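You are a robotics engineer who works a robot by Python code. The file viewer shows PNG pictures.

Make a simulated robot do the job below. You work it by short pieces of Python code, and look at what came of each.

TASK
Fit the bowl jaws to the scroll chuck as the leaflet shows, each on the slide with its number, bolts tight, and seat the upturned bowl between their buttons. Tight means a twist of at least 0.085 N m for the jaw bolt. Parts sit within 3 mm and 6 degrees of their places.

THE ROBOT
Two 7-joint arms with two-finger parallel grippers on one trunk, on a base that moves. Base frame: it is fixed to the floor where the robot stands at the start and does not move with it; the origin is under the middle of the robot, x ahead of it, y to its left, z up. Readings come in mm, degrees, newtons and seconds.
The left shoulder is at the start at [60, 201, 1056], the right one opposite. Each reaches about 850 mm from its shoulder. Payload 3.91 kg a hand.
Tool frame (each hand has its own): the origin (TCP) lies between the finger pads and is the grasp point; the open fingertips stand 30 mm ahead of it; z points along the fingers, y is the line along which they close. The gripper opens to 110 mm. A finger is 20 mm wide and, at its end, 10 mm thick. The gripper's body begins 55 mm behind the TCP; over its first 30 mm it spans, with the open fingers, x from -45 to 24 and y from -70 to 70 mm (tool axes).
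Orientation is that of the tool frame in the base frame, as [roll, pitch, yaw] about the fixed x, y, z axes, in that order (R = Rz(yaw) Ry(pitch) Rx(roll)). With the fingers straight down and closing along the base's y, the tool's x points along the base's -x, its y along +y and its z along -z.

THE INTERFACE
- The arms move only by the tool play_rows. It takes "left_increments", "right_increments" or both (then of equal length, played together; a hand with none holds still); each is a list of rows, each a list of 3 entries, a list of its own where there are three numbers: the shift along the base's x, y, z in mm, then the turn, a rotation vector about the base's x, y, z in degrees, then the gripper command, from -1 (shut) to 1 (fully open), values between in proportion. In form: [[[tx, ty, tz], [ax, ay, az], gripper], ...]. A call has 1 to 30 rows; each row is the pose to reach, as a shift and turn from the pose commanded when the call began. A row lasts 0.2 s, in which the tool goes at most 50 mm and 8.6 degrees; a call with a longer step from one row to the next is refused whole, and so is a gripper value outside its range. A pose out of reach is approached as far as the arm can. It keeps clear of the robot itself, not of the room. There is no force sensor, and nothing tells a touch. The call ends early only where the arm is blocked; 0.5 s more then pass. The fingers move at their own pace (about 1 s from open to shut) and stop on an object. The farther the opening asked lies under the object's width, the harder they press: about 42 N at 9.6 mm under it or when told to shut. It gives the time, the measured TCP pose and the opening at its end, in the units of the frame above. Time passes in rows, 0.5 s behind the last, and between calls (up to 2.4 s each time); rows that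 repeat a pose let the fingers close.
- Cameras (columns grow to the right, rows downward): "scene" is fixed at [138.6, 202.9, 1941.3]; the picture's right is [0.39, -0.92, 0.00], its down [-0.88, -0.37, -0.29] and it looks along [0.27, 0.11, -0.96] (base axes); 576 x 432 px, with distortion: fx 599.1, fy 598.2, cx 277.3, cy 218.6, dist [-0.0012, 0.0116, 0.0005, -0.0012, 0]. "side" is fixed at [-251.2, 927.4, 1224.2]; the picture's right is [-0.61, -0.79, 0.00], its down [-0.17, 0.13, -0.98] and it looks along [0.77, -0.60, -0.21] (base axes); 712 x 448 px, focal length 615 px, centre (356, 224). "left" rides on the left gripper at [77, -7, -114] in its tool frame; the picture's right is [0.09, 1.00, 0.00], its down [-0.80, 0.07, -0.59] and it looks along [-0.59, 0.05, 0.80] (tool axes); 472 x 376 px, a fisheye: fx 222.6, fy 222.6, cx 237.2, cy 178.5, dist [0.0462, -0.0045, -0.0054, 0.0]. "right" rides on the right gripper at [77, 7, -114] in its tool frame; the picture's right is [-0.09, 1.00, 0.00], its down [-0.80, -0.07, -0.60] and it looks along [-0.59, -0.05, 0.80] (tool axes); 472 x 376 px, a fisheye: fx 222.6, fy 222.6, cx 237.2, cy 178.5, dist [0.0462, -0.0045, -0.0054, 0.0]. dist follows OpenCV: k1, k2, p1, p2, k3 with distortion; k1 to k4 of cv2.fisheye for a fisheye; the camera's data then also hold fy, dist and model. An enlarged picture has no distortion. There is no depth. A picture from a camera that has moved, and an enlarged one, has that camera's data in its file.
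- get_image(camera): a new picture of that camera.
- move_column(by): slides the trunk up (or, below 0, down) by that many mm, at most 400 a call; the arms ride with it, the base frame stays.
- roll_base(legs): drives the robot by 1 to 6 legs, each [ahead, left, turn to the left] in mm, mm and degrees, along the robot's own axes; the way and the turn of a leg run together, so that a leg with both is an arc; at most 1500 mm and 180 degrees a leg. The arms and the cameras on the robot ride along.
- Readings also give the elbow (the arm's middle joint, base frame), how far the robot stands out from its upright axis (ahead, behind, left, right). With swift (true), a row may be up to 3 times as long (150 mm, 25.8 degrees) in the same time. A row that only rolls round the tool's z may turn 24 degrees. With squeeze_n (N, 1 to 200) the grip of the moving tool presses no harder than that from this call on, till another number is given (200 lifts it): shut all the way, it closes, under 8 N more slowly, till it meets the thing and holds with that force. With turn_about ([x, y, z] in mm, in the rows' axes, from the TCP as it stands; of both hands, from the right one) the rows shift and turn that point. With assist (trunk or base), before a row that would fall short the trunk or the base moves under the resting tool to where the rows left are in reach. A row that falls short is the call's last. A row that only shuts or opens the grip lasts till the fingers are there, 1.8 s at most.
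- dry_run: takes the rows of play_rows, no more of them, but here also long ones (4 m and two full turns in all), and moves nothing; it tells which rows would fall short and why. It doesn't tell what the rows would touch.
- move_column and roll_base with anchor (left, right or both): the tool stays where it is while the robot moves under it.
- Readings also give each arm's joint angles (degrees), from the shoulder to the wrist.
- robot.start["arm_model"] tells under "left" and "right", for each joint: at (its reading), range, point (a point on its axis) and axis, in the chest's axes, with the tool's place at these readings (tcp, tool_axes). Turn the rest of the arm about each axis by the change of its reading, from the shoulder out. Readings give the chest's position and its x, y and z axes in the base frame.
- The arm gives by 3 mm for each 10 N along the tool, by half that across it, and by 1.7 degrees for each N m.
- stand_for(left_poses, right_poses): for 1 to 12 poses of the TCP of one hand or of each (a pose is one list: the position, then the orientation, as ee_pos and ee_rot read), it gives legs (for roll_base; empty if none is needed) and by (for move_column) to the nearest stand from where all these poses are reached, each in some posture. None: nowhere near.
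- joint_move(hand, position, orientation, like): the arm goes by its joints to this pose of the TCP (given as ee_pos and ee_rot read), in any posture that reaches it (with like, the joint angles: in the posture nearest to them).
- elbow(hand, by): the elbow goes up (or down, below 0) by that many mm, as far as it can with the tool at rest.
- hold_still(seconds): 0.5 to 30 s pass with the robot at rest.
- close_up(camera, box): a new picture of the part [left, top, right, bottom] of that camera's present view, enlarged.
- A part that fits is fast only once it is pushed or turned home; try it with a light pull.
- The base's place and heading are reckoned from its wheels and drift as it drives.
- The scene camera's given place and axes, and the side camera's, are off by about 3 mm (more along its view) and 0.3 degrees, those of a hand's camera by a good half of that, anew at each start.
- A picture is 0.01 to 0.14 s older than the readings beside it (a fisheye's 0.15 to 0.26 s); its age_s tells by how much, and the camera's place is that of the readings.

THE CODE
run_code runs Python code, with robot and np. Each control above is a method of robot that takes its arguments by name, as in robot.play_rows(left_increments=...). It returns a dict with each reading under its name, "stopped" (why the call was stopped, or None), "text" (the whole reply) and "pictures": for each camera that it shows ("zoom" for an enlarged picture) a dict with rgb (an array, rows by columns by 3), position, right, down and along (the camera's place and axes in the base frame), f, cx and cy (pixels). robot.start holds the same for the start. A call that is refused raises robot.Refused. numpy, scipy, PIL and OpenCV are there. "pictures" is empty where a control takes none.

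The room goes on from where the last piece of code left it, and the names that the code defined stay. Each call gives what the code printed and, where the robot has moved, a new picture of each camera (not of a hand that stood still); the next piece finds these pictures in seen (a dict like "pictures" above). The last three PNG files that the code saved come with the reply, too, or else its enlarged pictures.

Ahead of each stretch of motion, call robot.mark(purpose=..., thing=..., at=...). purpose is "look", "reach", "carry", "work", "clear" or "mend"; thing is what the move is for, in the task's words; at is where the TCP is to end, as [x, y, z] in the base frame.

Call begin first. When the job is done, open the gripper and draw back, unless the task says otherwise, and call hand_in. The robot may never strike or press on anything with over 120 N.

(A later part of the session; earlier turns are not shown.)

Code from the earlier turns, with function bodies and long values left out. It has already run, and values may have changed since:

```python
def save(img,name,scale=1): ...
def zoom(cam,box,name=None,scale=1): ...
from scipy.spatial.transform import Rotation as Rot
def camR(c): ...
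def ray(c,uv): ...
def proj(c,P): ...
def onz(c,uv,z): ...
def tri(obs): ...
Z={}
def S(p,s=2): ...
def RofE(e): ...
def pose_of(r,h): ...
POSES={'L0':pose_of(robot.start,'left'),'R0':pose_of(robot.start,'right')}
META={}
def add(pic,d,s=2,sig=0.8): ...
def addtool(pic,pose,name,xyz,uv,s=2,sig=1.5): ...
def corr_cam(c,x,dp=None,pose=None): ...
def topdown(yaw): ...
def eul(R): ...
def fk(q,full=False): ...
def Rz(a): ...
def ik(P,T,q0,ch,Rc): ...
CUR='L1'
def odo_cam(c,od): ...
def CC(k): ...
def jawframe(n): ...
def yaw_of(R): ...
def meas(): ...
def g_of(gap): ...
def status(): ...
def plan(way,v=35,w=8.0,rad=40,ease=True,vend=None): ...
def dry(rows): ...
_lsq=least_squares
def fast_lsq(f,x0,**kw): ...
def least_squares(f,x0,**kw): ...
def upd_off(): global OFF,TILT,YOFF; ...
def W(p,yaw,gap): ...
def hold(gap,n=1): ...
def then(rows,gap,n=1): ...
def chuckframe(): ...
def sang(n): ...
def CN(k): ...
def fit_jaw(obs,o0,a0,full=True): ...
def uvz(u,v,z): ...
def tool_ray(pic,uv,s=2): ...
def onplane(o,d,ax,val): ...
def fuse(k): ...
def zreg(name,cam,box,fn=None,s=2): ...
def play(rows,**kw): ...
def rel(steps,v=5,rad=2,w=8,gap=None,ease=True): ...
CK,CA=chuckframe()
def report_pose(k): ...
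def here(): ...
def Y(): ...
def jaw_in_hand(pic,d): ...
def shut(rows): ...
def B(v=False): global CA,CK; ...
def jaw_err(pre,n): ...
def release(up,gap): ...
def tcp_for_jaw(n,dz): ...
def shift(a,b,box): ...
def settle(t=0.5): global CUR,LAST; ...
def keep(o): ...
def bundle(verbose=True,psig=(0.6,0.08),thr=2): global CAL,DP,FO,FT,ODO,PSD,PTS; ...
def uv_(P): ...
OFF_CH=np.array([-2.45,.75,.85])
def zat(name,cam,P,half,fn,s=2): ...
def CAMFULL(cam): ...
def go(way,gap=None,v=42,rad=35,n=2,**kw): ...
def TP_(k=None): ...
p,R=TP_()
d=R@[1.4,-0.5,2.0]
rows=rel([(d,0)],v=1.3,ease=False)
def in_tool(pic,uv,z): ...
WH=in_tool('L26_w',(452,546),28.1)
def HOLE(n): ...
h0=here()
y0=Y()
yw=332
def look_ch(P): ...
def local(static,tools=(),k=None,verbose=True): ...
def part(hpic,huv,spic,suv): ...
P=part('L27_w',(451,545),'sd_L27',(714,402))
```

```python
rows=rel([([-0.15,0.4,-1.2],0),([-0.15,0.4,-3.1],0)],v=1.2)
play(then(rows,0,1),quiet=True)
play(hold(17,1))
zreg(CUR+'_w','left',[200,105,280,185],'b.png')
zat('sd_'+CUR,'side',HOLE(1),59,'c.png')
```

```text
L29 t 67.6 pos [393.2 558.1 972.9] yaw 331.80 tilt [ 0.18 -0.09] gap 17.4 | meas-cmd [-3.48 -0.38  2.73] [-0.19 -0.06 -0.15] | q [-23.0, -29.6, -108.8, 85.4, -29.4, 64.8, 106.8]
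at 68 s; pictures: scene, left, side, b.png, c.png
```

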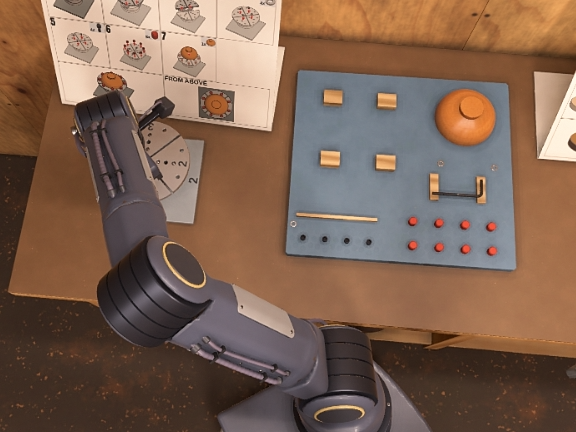

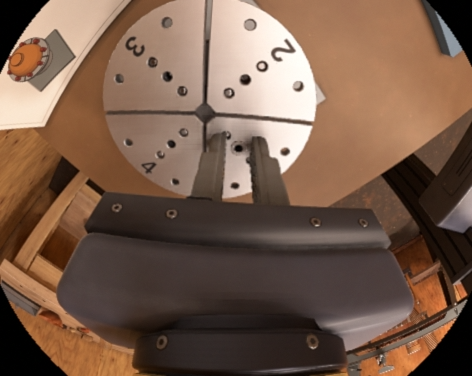

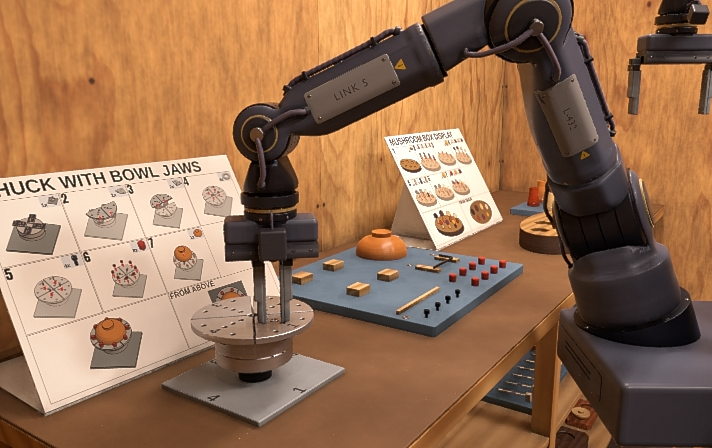

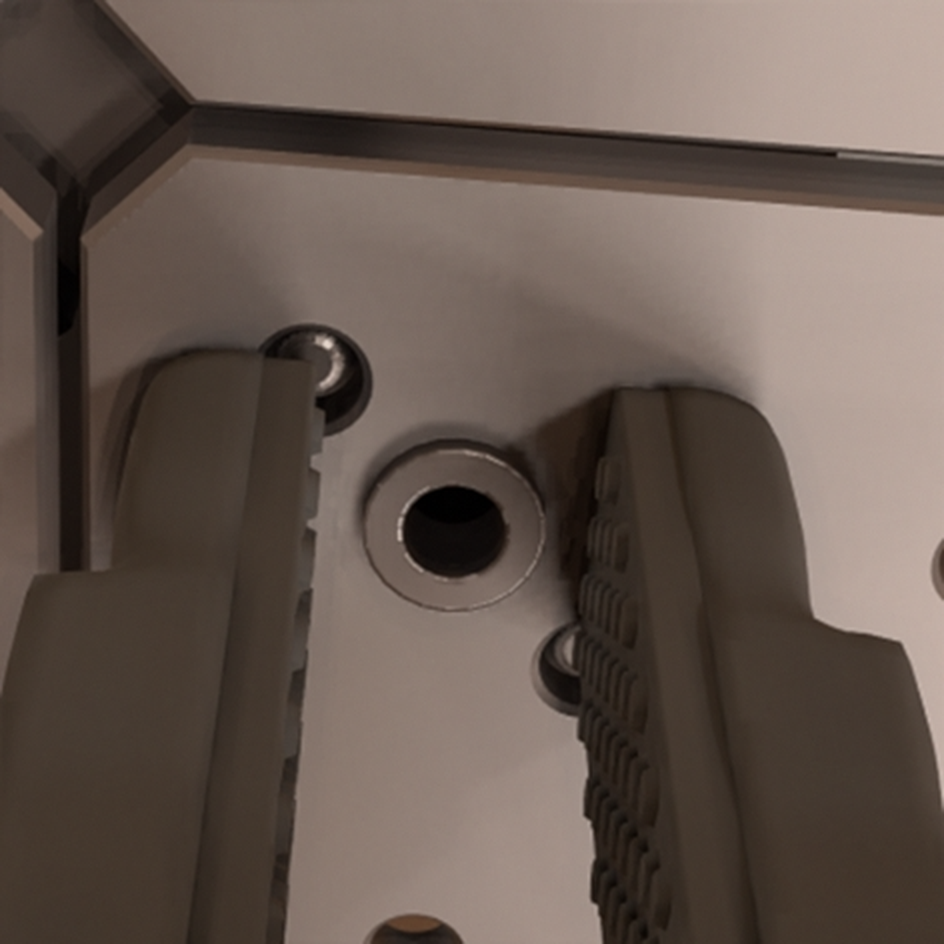

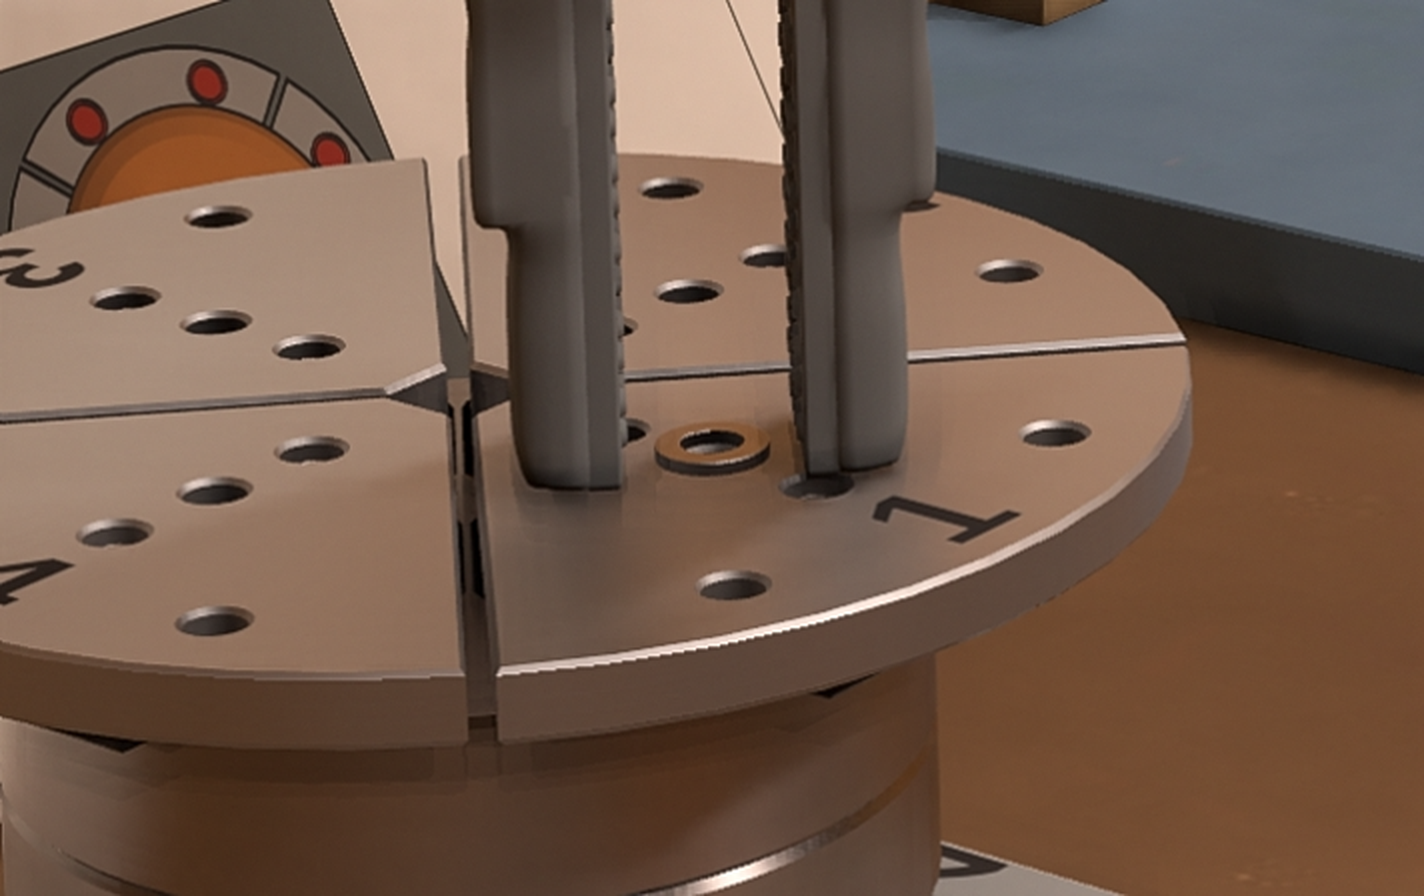

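```python
ZT=867.35
OFF=np.array([-2.9,.5,1.2]);h0=here();y0=Y();OFF=np.array([-2.9,.8,1.3])
yw=330;G=PTS['wA'].copy();G[2]=ZT+30;G=G-topdown(yw)@[1.5,0,0]
way=[(h0+[0,0,40],y0,17),(G+[-8,60,115],yw,20),(G+[0,0,45],yw,20),(G+[0,0,1.0],yw,20)]
dry(plan([W(*w) for w in way],v=42,rad=35))
robot.mark(purpose="reach",thing="washer",at=G.tolist())
go(way,n=3)
def look_tr(P):
    zreg(CUR+'_w','left',[200,105,280,185],'a.png')
    zat('sd_'+CUR,'side',P,59,'b.png')
look_tr(PTS['wA'])
```

```text
12 every row is in reach
L30 t 71.2 pos [439.8 288.1 897.8] yaw 330.10 tilt [0.24 0.21] gap 21.9 | meas-cmd [-1.68 -1.54  0.75] [ 0.11 -0.12  0.15] | q [20.4, 2.5, -52.1, 128.6, -8.1, 30.7, 124.6]
at 71 s; pictures: scene, left, side, a.png, b.png
```

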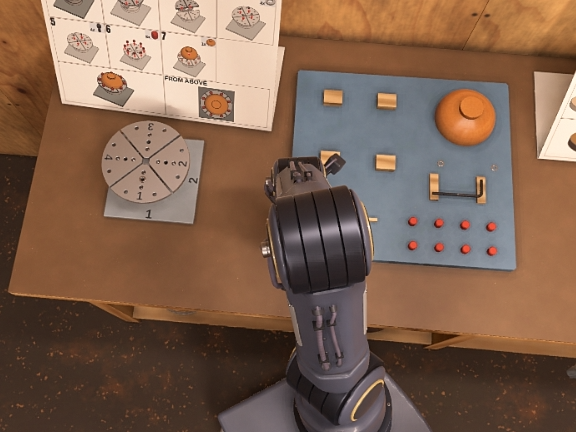

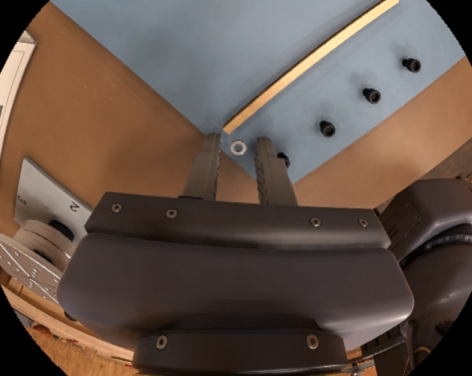

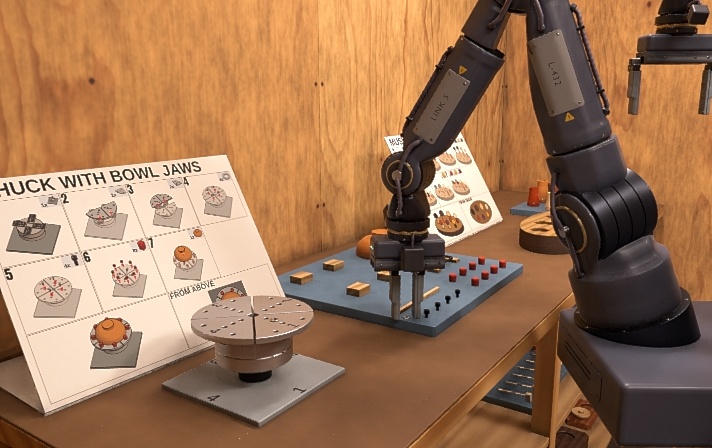

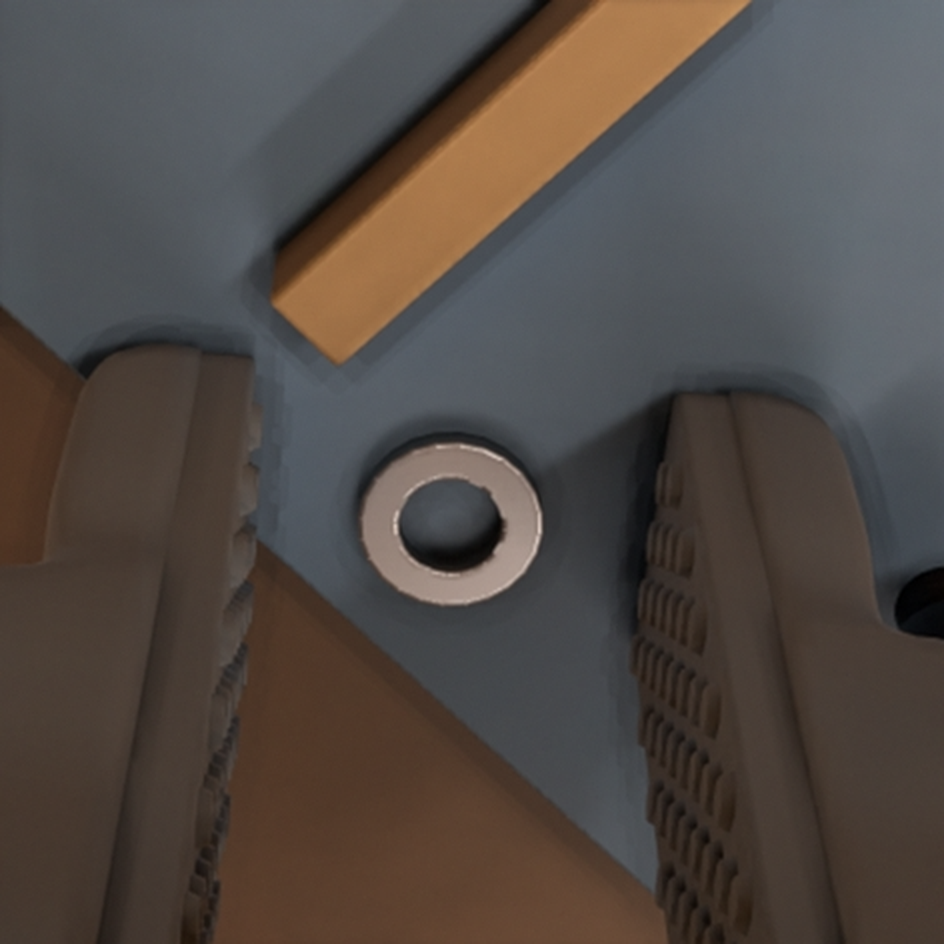

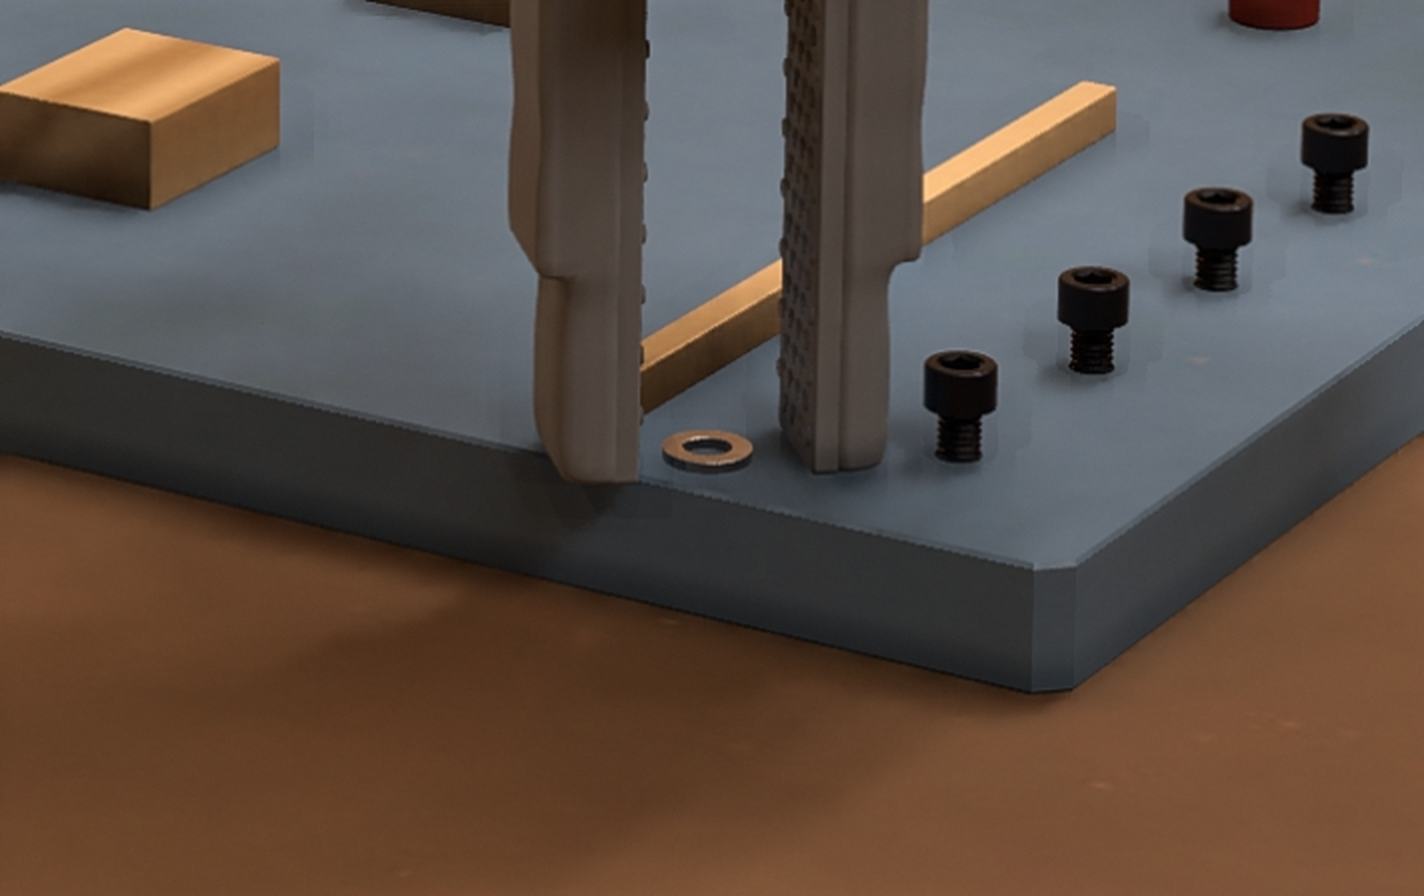

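```python
local([('L30_w',{'wA':(451,525)})],tools=[('sd_L30',(-9.72,0,29.97),(726.5,478))])
p,R=TP_();print('washer top in tool',R.T@(PTS['wA']-p),'tip z over tray',p[2]-29.97-ZT)
```

```text
pose fit max px 0.7933434342123746 [-0.14  0.33 -0.09  0.    0.    0.01]
L30 true [440.07 289.27 897.78] true-cmd [-1.41 -0.37  0.73] true-ee [ 0.27  1.17 -0.02]
washer top in tool [-0.42 -0.13 28.96] tip z over tray 0.45678082668928255
at 71 s; pictures: none, as the robot has not moved
```

```python
rows=rel([(R@[-0.8,0,0.65],0)],v=1.3,ease=False,gap=20)
play(then(rows,0,1),squeeze_n=15)
look_tr(PTS['wA'])
```

```text
L31 t 72.6 pos [439.5 289.9 897.9] yaw 330.10 tilt [0.05 0.09] gap 11.0 | meas-cmd [-1.29 -0.15  1.5 ] [-0.01  0.07  0.15] | q [20.7, 2.6, -52.2, 128.5, -7.4, 30.9, 123.7]
at 73 s; pictures: scene, left, side, a.png, b.png
```

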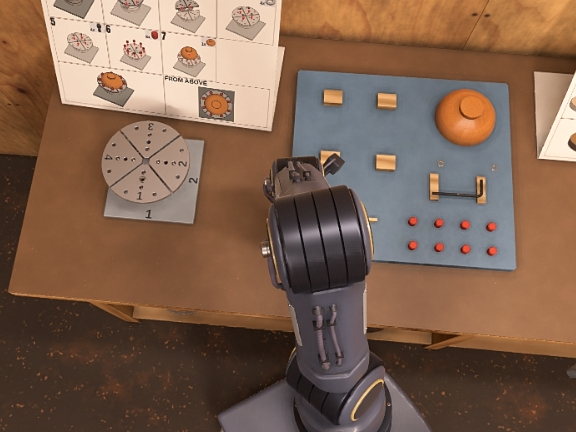

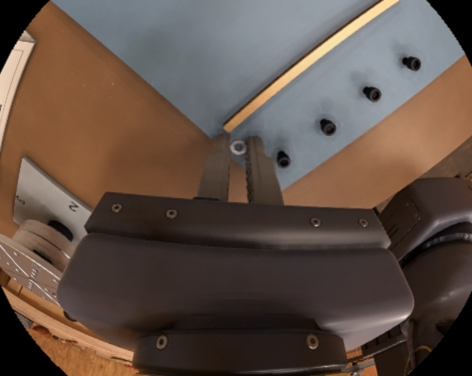

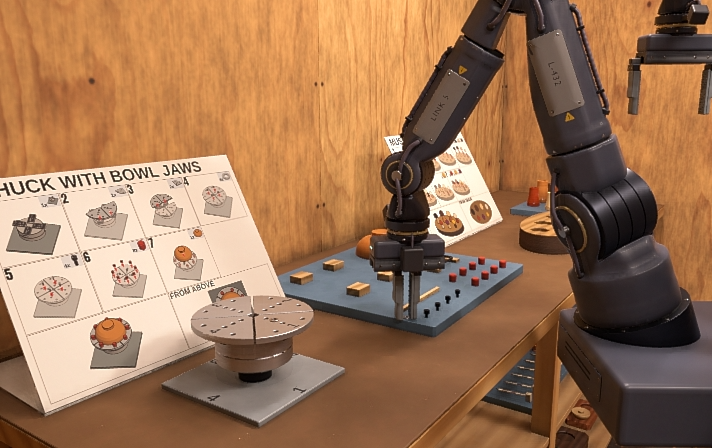

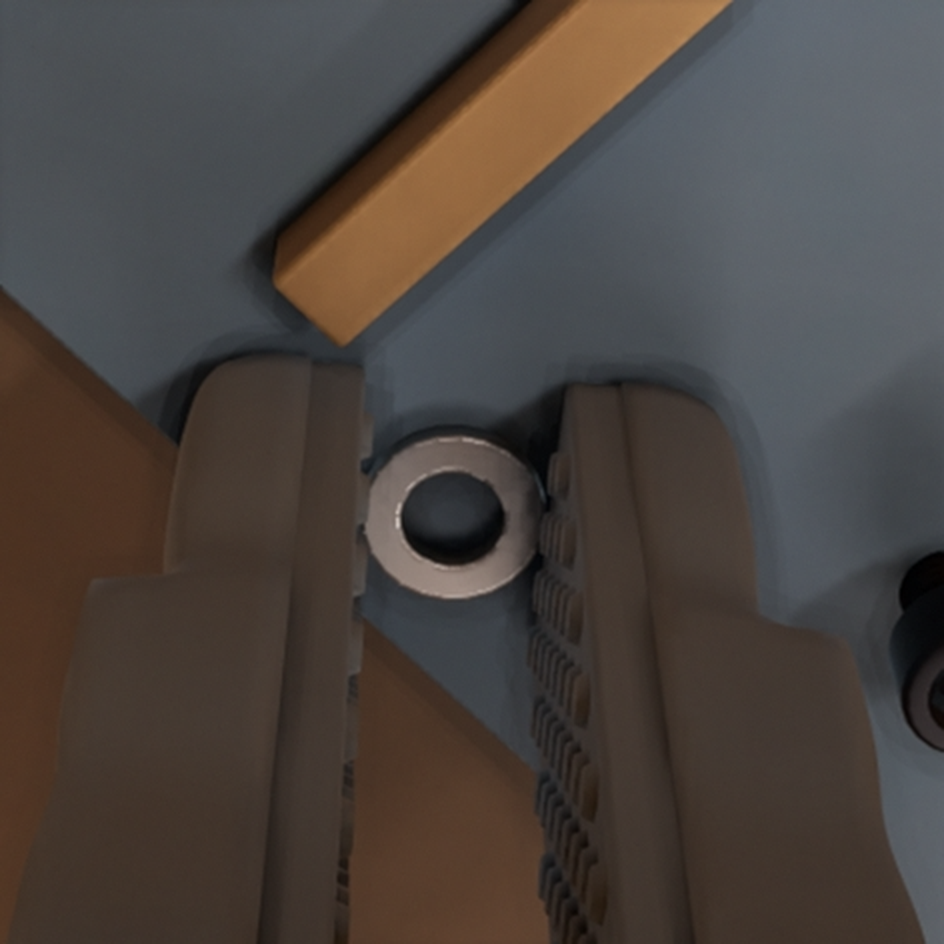

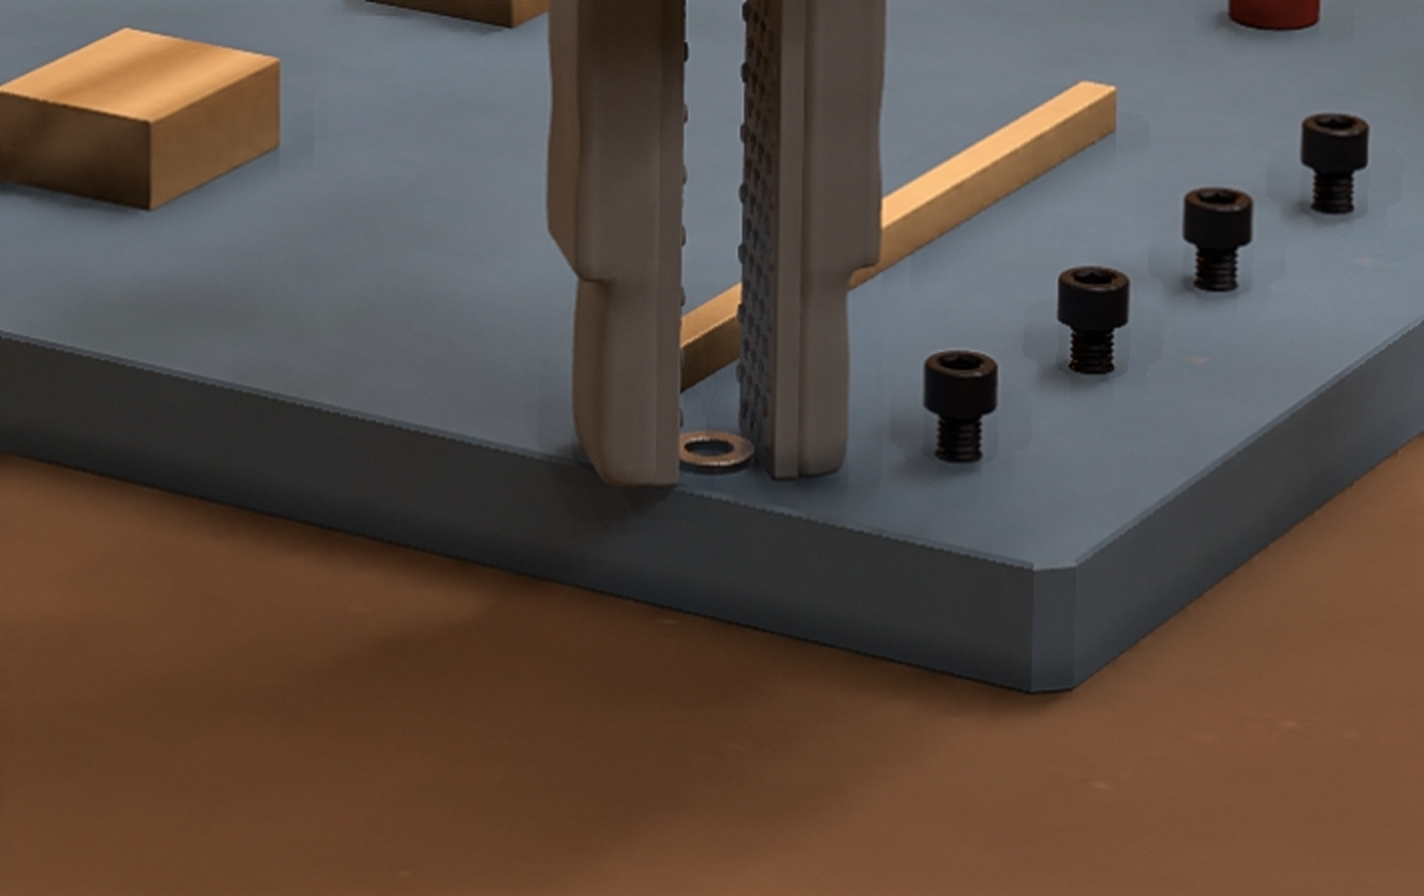

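```python
WH=in_tool('L31_w',(453,518),28.6);print(WH)
OFF=np.array([-1.5,0,1.]);h0=here();y0=Y();OFF_CH=np.array([-2.85,.5,1.1]);OFF=OFF_CH.copy()
def carry_washer(n,h0,y0,yw=332,lift=115):
    P=HOLE(n)+[0,0,1.6+3]-topdown(yw)@WH
    robot.mark(purpose="carry",thing="washer",at=(P-[0,0,3]).tolist())
    go([(h0+[0,0,lift],y0,0),(P+[3,-12,40],yw,0),(P,yw,0)],gap=0,n=3,rad=50)
    look_ch(HOLE(n))
carry_washer(2,h0,y0)
```

```text
[ 0.28 -0.04 28.6 ]
L32 t 75.8 pos [439.1 536.4 976.2] yaw 331.90 tilt [0. 0.] gap 11.0 | meas-cmd [-1.8   0.88  2.68] [-0.1   0.12 -0.05] | q [-30.8, -26.5, -112.1, 85.4, -28.0, 64.6, 112.2]
at 76 s; pictures: scene, left, side, a.png, b.png, c.png
```

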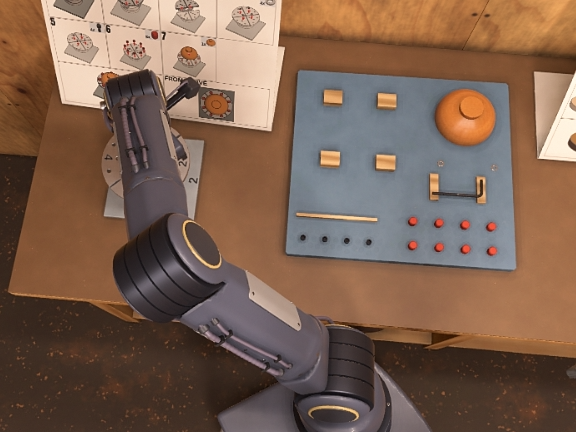

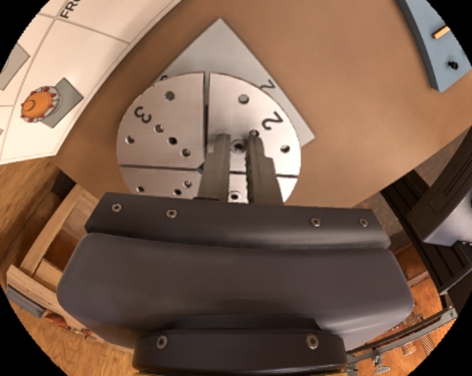

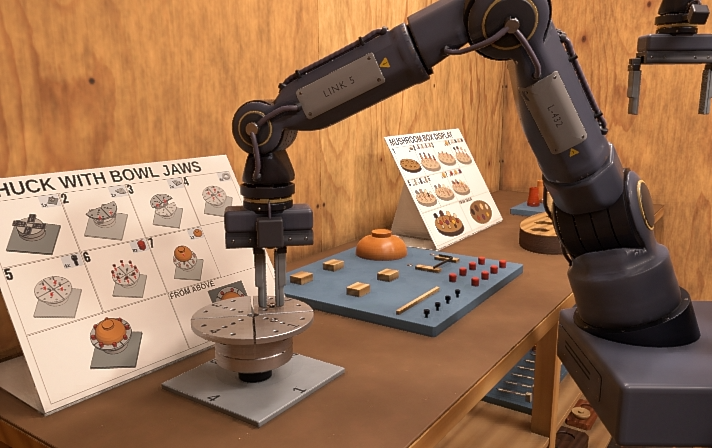

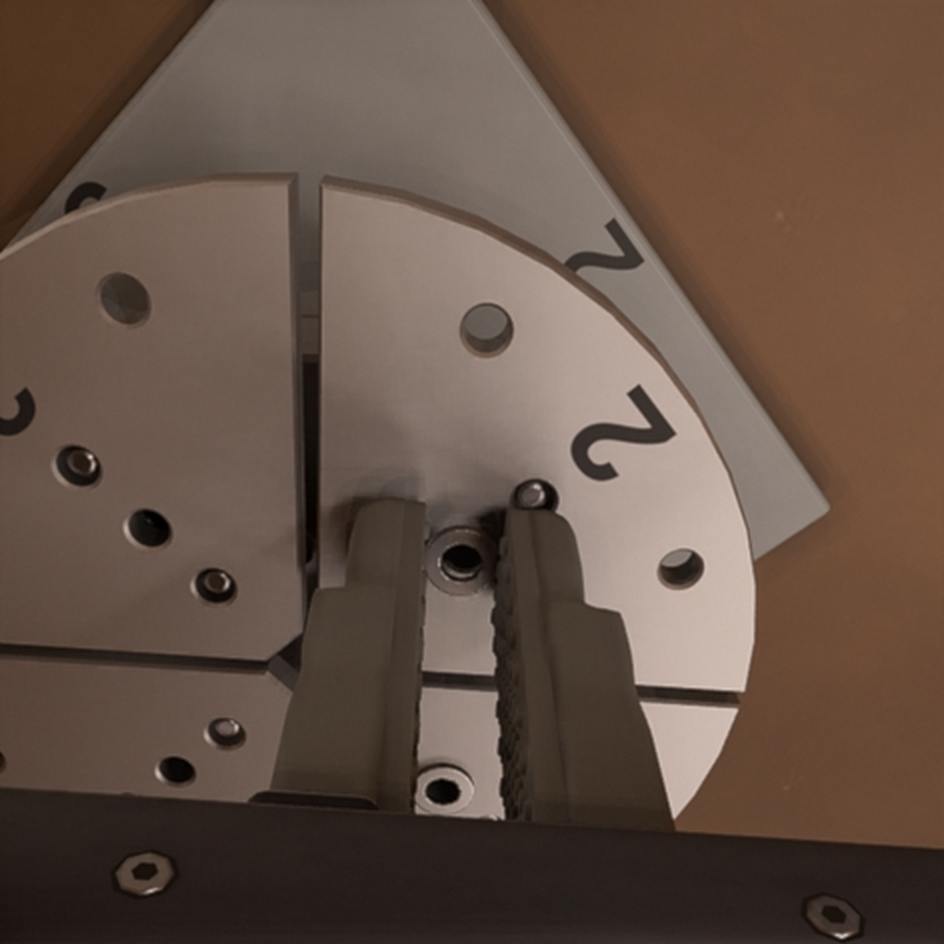

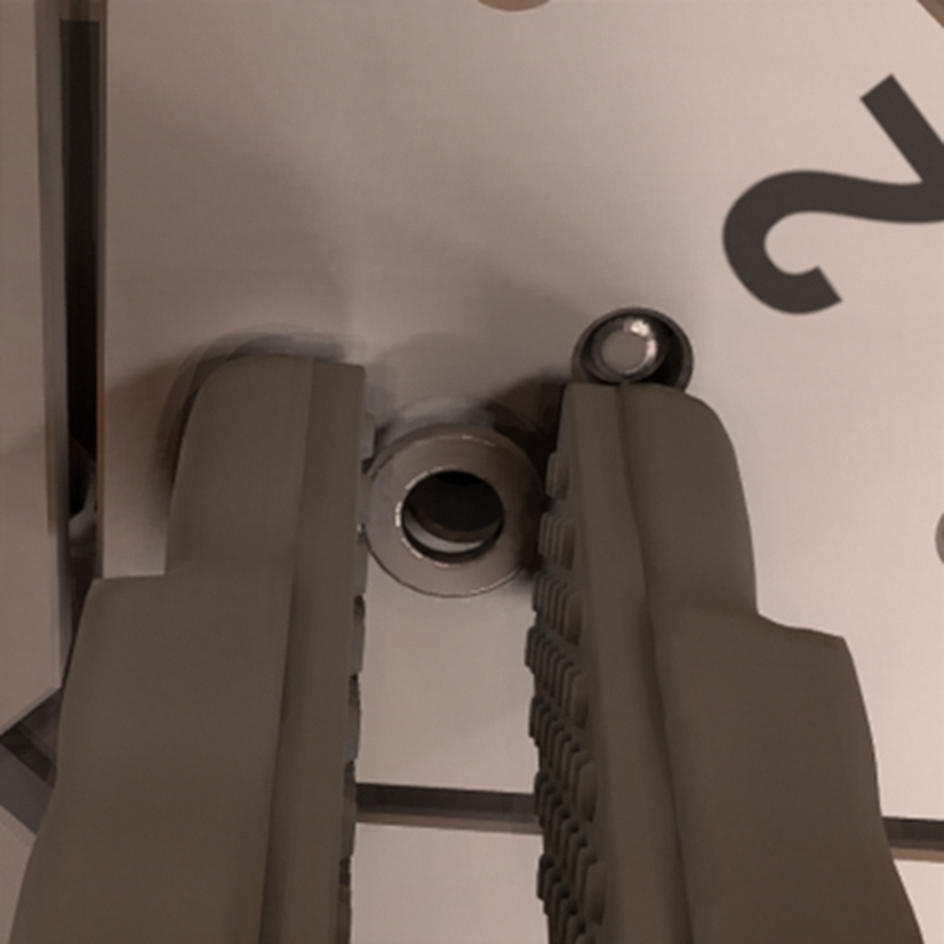

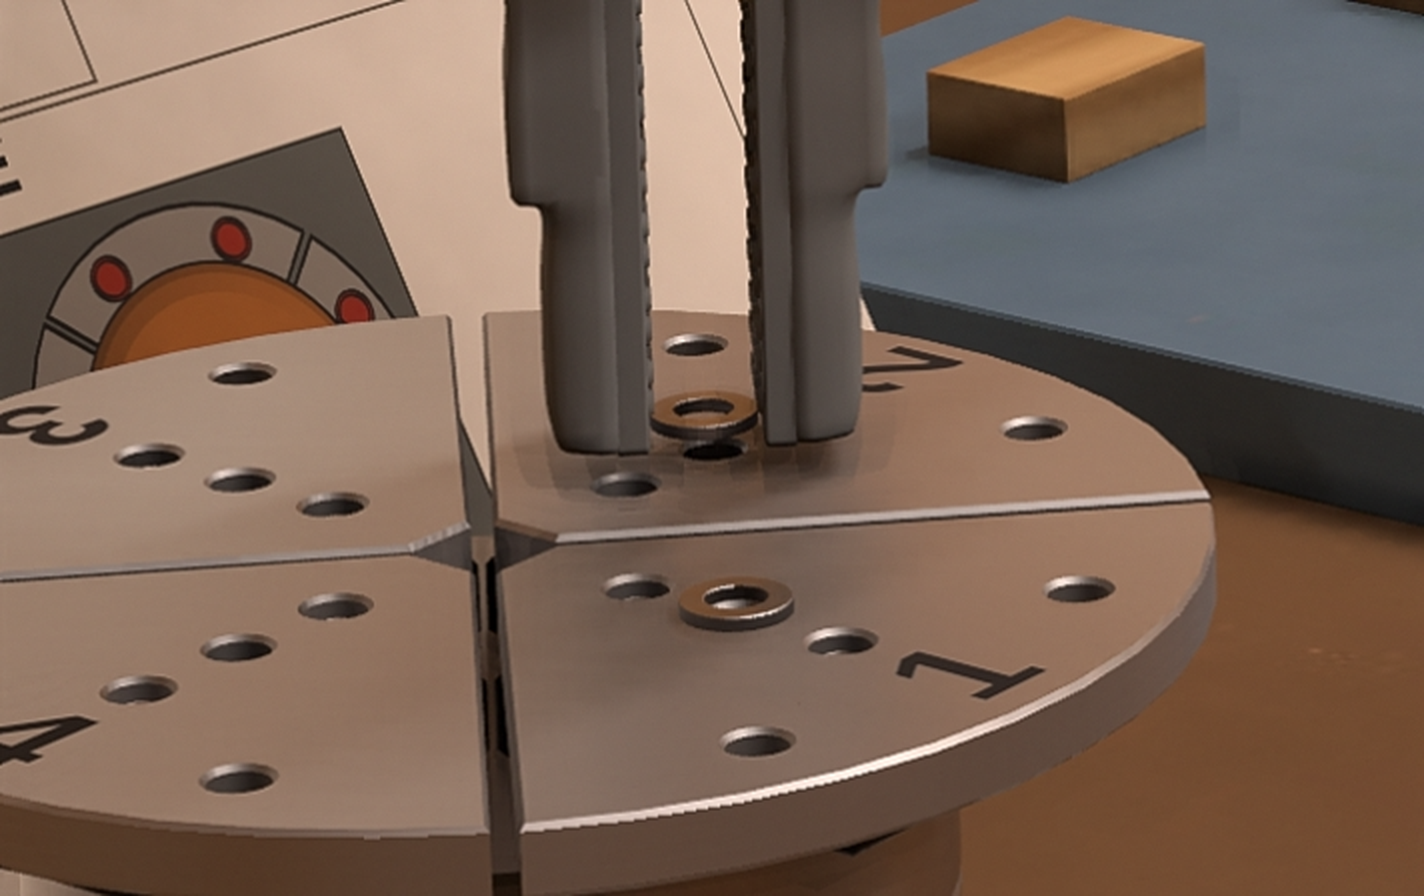

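```python
local([('L32_j',{'J2a':(487,329),'J2b':(680,568),'J3i':(213,586),'J3h':(147,528),'J3o':(77,466),'J3b':(124,298),'J4i':(224,734),'J4h':(175,771)})])
P=part('L32_w',(452,517),'sd_L32',(704,409));print('offset',P-HOLE(2),'jaw hole',PTS['J2h']-HOLE(2))
```

```text
pose fit max px 0.4722199420154851 [-0.66 -0.3  -1.54 -0.06 -0.04  0.13]
L32 true [438.4  536.33 974.64] true-cmd [-2.5   0.81  1.12] true-ee [-0.7  -0.07 -1.56]
part [438.73 536.25 945.97] miss [0.03, 0.03] in tool [ 0.31 -0.08 28.67]
offset [0.41 0.33 4.55] jaw hole [-0.09 -0.42 -0.03]
at 76 s; pictures: none, as the robot has not moved
```

```python
def put_washer(n,dx,dy,dz):
    rows=rel([([dx,dy,-dz*.4],0),([dx,dy,-dz],0)],v=1.2)
    play(then(then(rows,0,1),20,1))
    zreg(CUR+'_w','left',[200,105,280,185],'b.png')
    zat('sd_'+CUR,'side',HOLE(n),59,'c.png')
put_washer(2,-.42,-.48,2.7)
```

```text
L33 t 77.5 pos [438.1 535.8 972.4] yaw 331.90 tilt [-0.14 -0.04] gap 19.9 | meas-cmd [-2.38  0.76  1.58] [-0.14  0.26 -0.05] | q [-31.1, -26.7, -112.3, 85.5, -28.3, 64.3, 112.3]
at 78 s; pictures: scene, left, side, b.png, c.png
```

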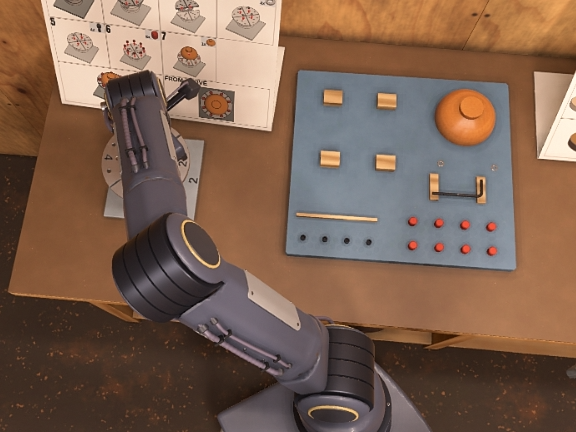

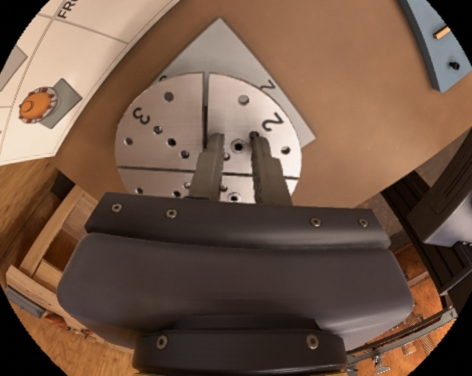

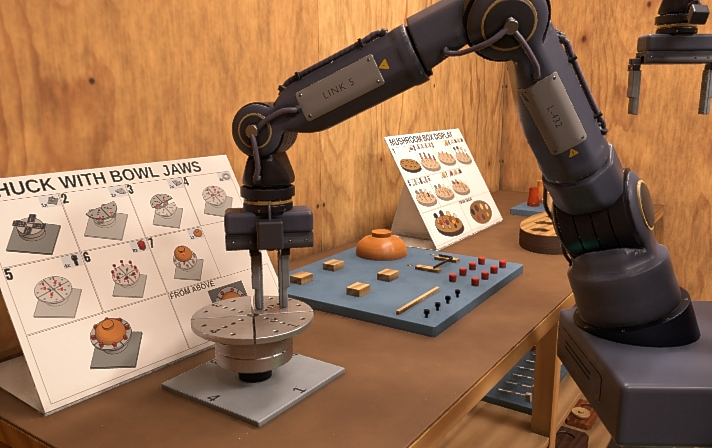

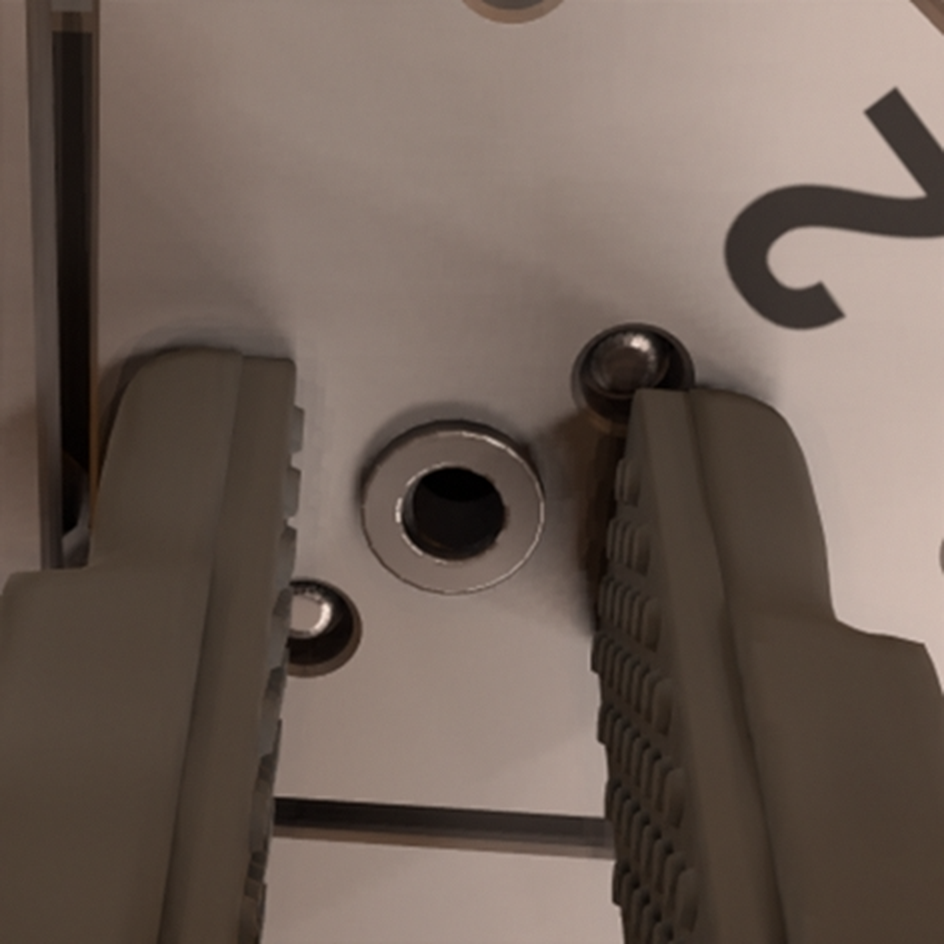

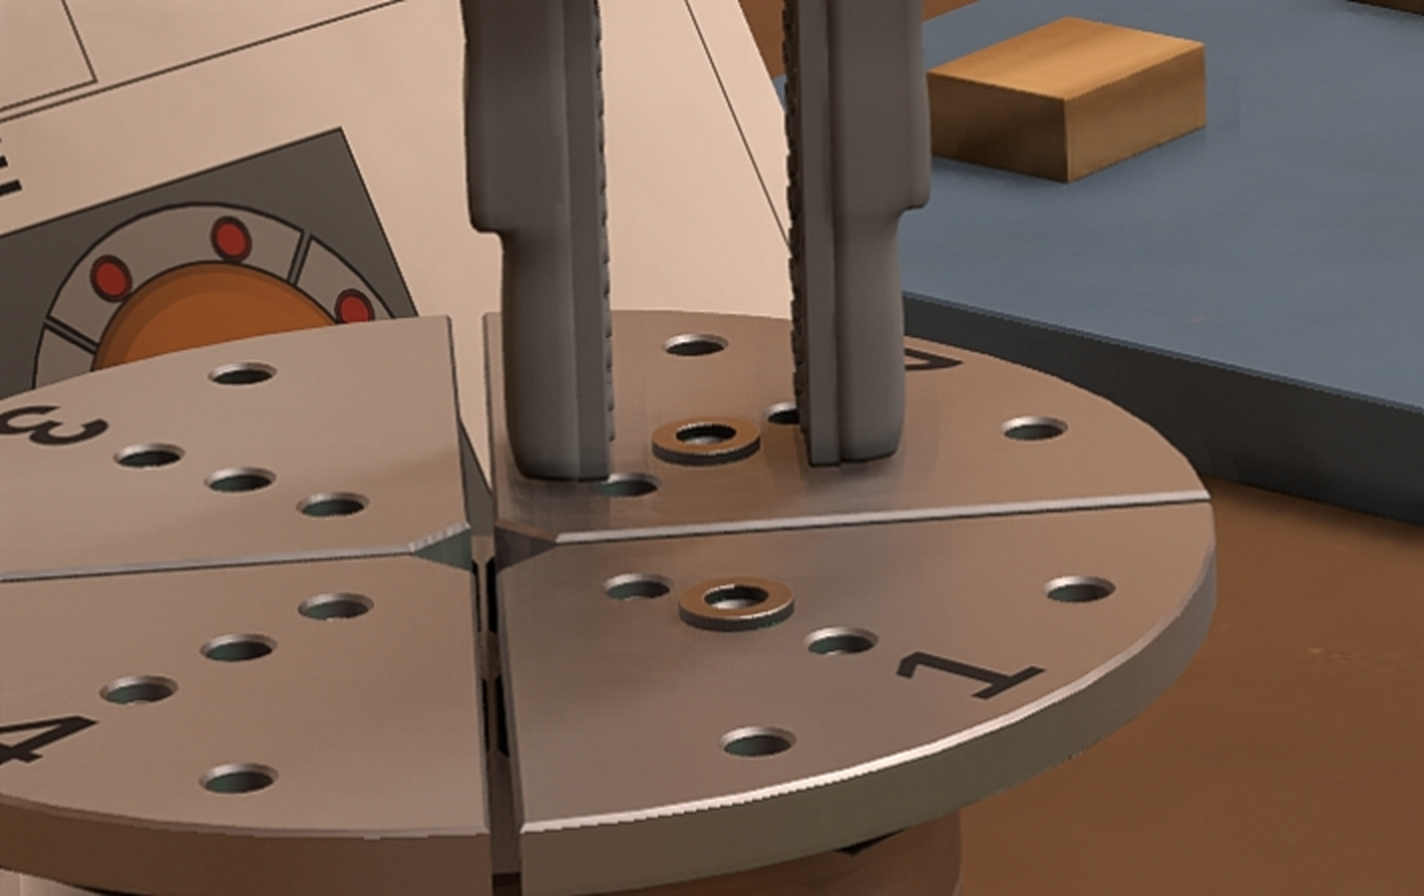

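```python
def fetch_washer(name,yw,off):
    global OFF
    OFF=OFF_CH.copy();h0=here();y0=Y();OFF=np.array(off,float)
    G=PTS[name].copy();G[2]=ZT+30
    way=[(h0+[0,0,45],y0,20),(G+[-25,70,125],yw,20),(G+[0,0,55],yw,20),(G+[0,0,1.0],yw,20)]
    dry(plan([W(*w) for w in way],v=42,rad=35))
    robot.mark(purpose="reach",thing="washer",at=G.tolist())
    go(way,n=3);look_tr(PTS[name])
fetch_washer('wC',312,[-1.6,0,.4])
```

```text
18 every row is in reach
L34 t 82.4 pos [659.   75.5 898.5] yaw 312.10 tilt [-0.01 -0.14] gap 19.9 | meas-cmd [-1.85  1.1   0.55] [-0.24  0.13  0.15] | q [-123.6, -36.1, -140.1, 90.3, -47.8, 60.9, 173.0]
at 82 s; pictures: scene, left, side, a.png, b.png
```

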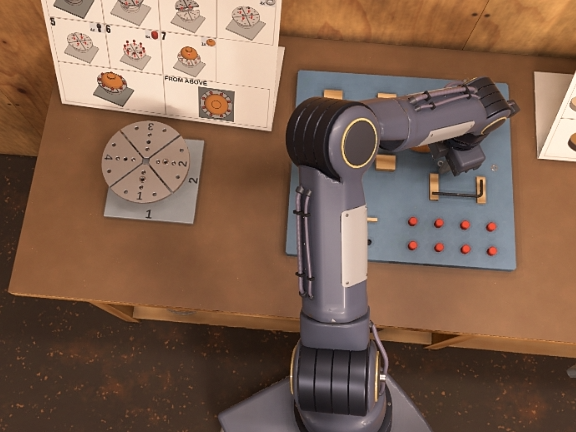

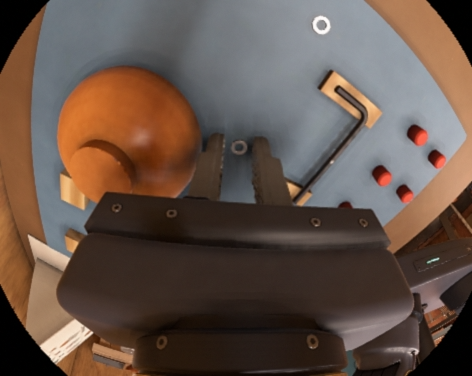

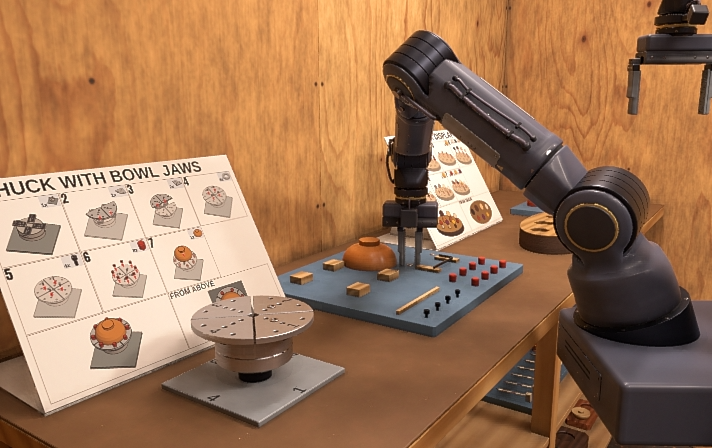

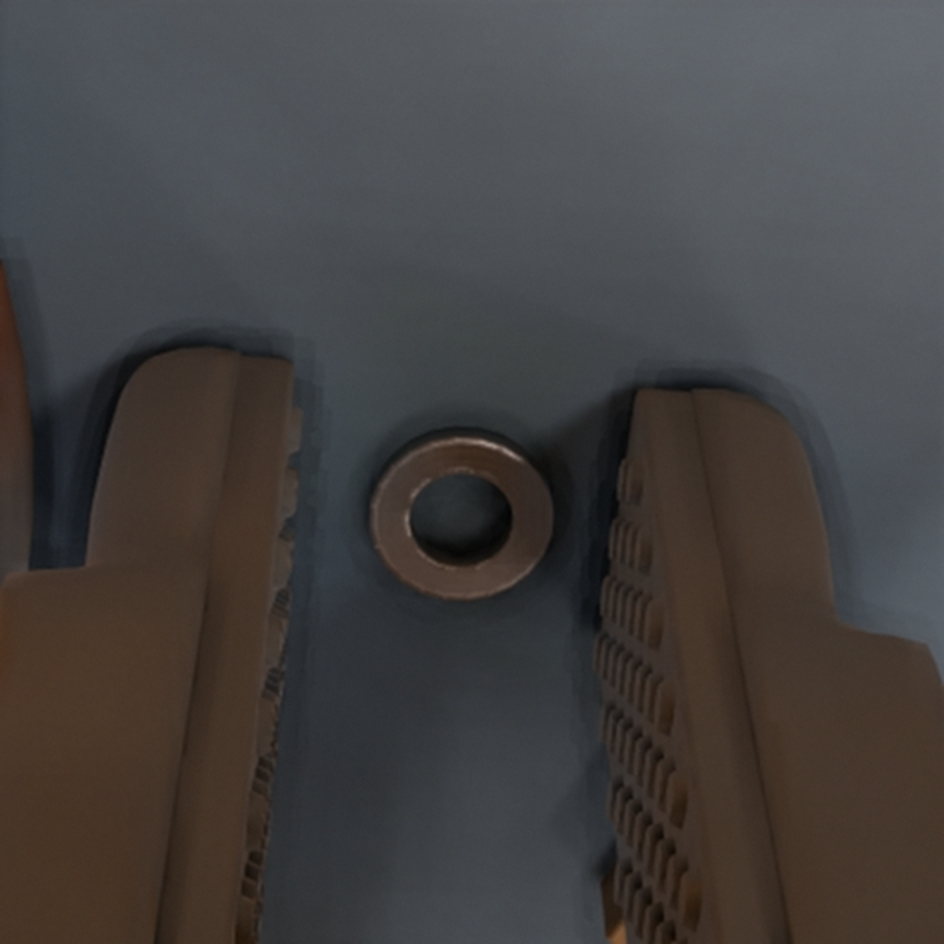

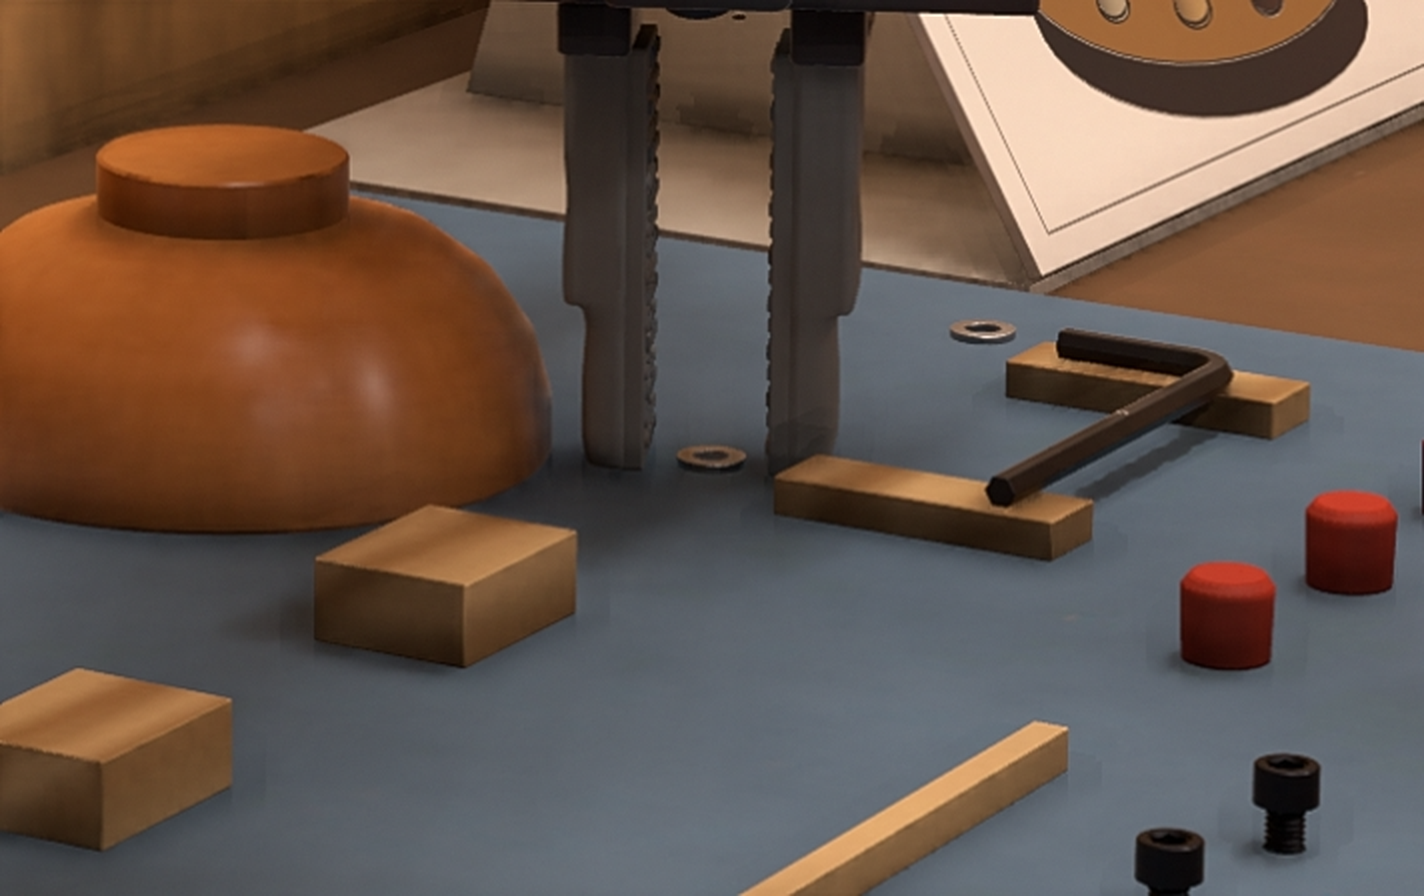

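```python
local([('L34_w',{'wC':(461,519)})],tools=[('sd_L34',(-9.72,-10.85,29.97),(641,469))])
p,R=TP_();w=R.T@(PTS['wC']-p);print('washer top in tool',w,'tip z over tray',p[2]-29.97-ZT)
dz=p[2]-29.97-ZT+0.25
rows=rel([(R@[0,w[1],0]+[0,0,-dz],0)],v=1.5,ease=False,gap=20)
play(then(then(rows,20,1),0,1),squeeze_n=15)
look_tr(PTS['wC'])
```

```text
pose fit max px 0.17310193157149456 [ 0.74 -0.91 -0.28 -0.01 -0.01  0.  ]
L34 true [659.88  74.61 898.45] true-cmd [-0.98  0.21  0.5 ] true-ee [ 0.88 -0.89 -0.05]
washer top in tool [-0.31  0.54 29.66] tip z over tray 1.131348546532422
L35 t 84.3 pos [658.2  74.3 897.9] yaw 312.00 tilt [0. 0.] gap 10.5 | meas-cmd [-2.26  0.26  1.33] [-0.1   0.12  0.05] | q [-124.7, -35.7, -141.7, 90.4, -47.0, 60.3, 172.6]
at 84 s; pictures: scene, left, side, a.png, b.png
```

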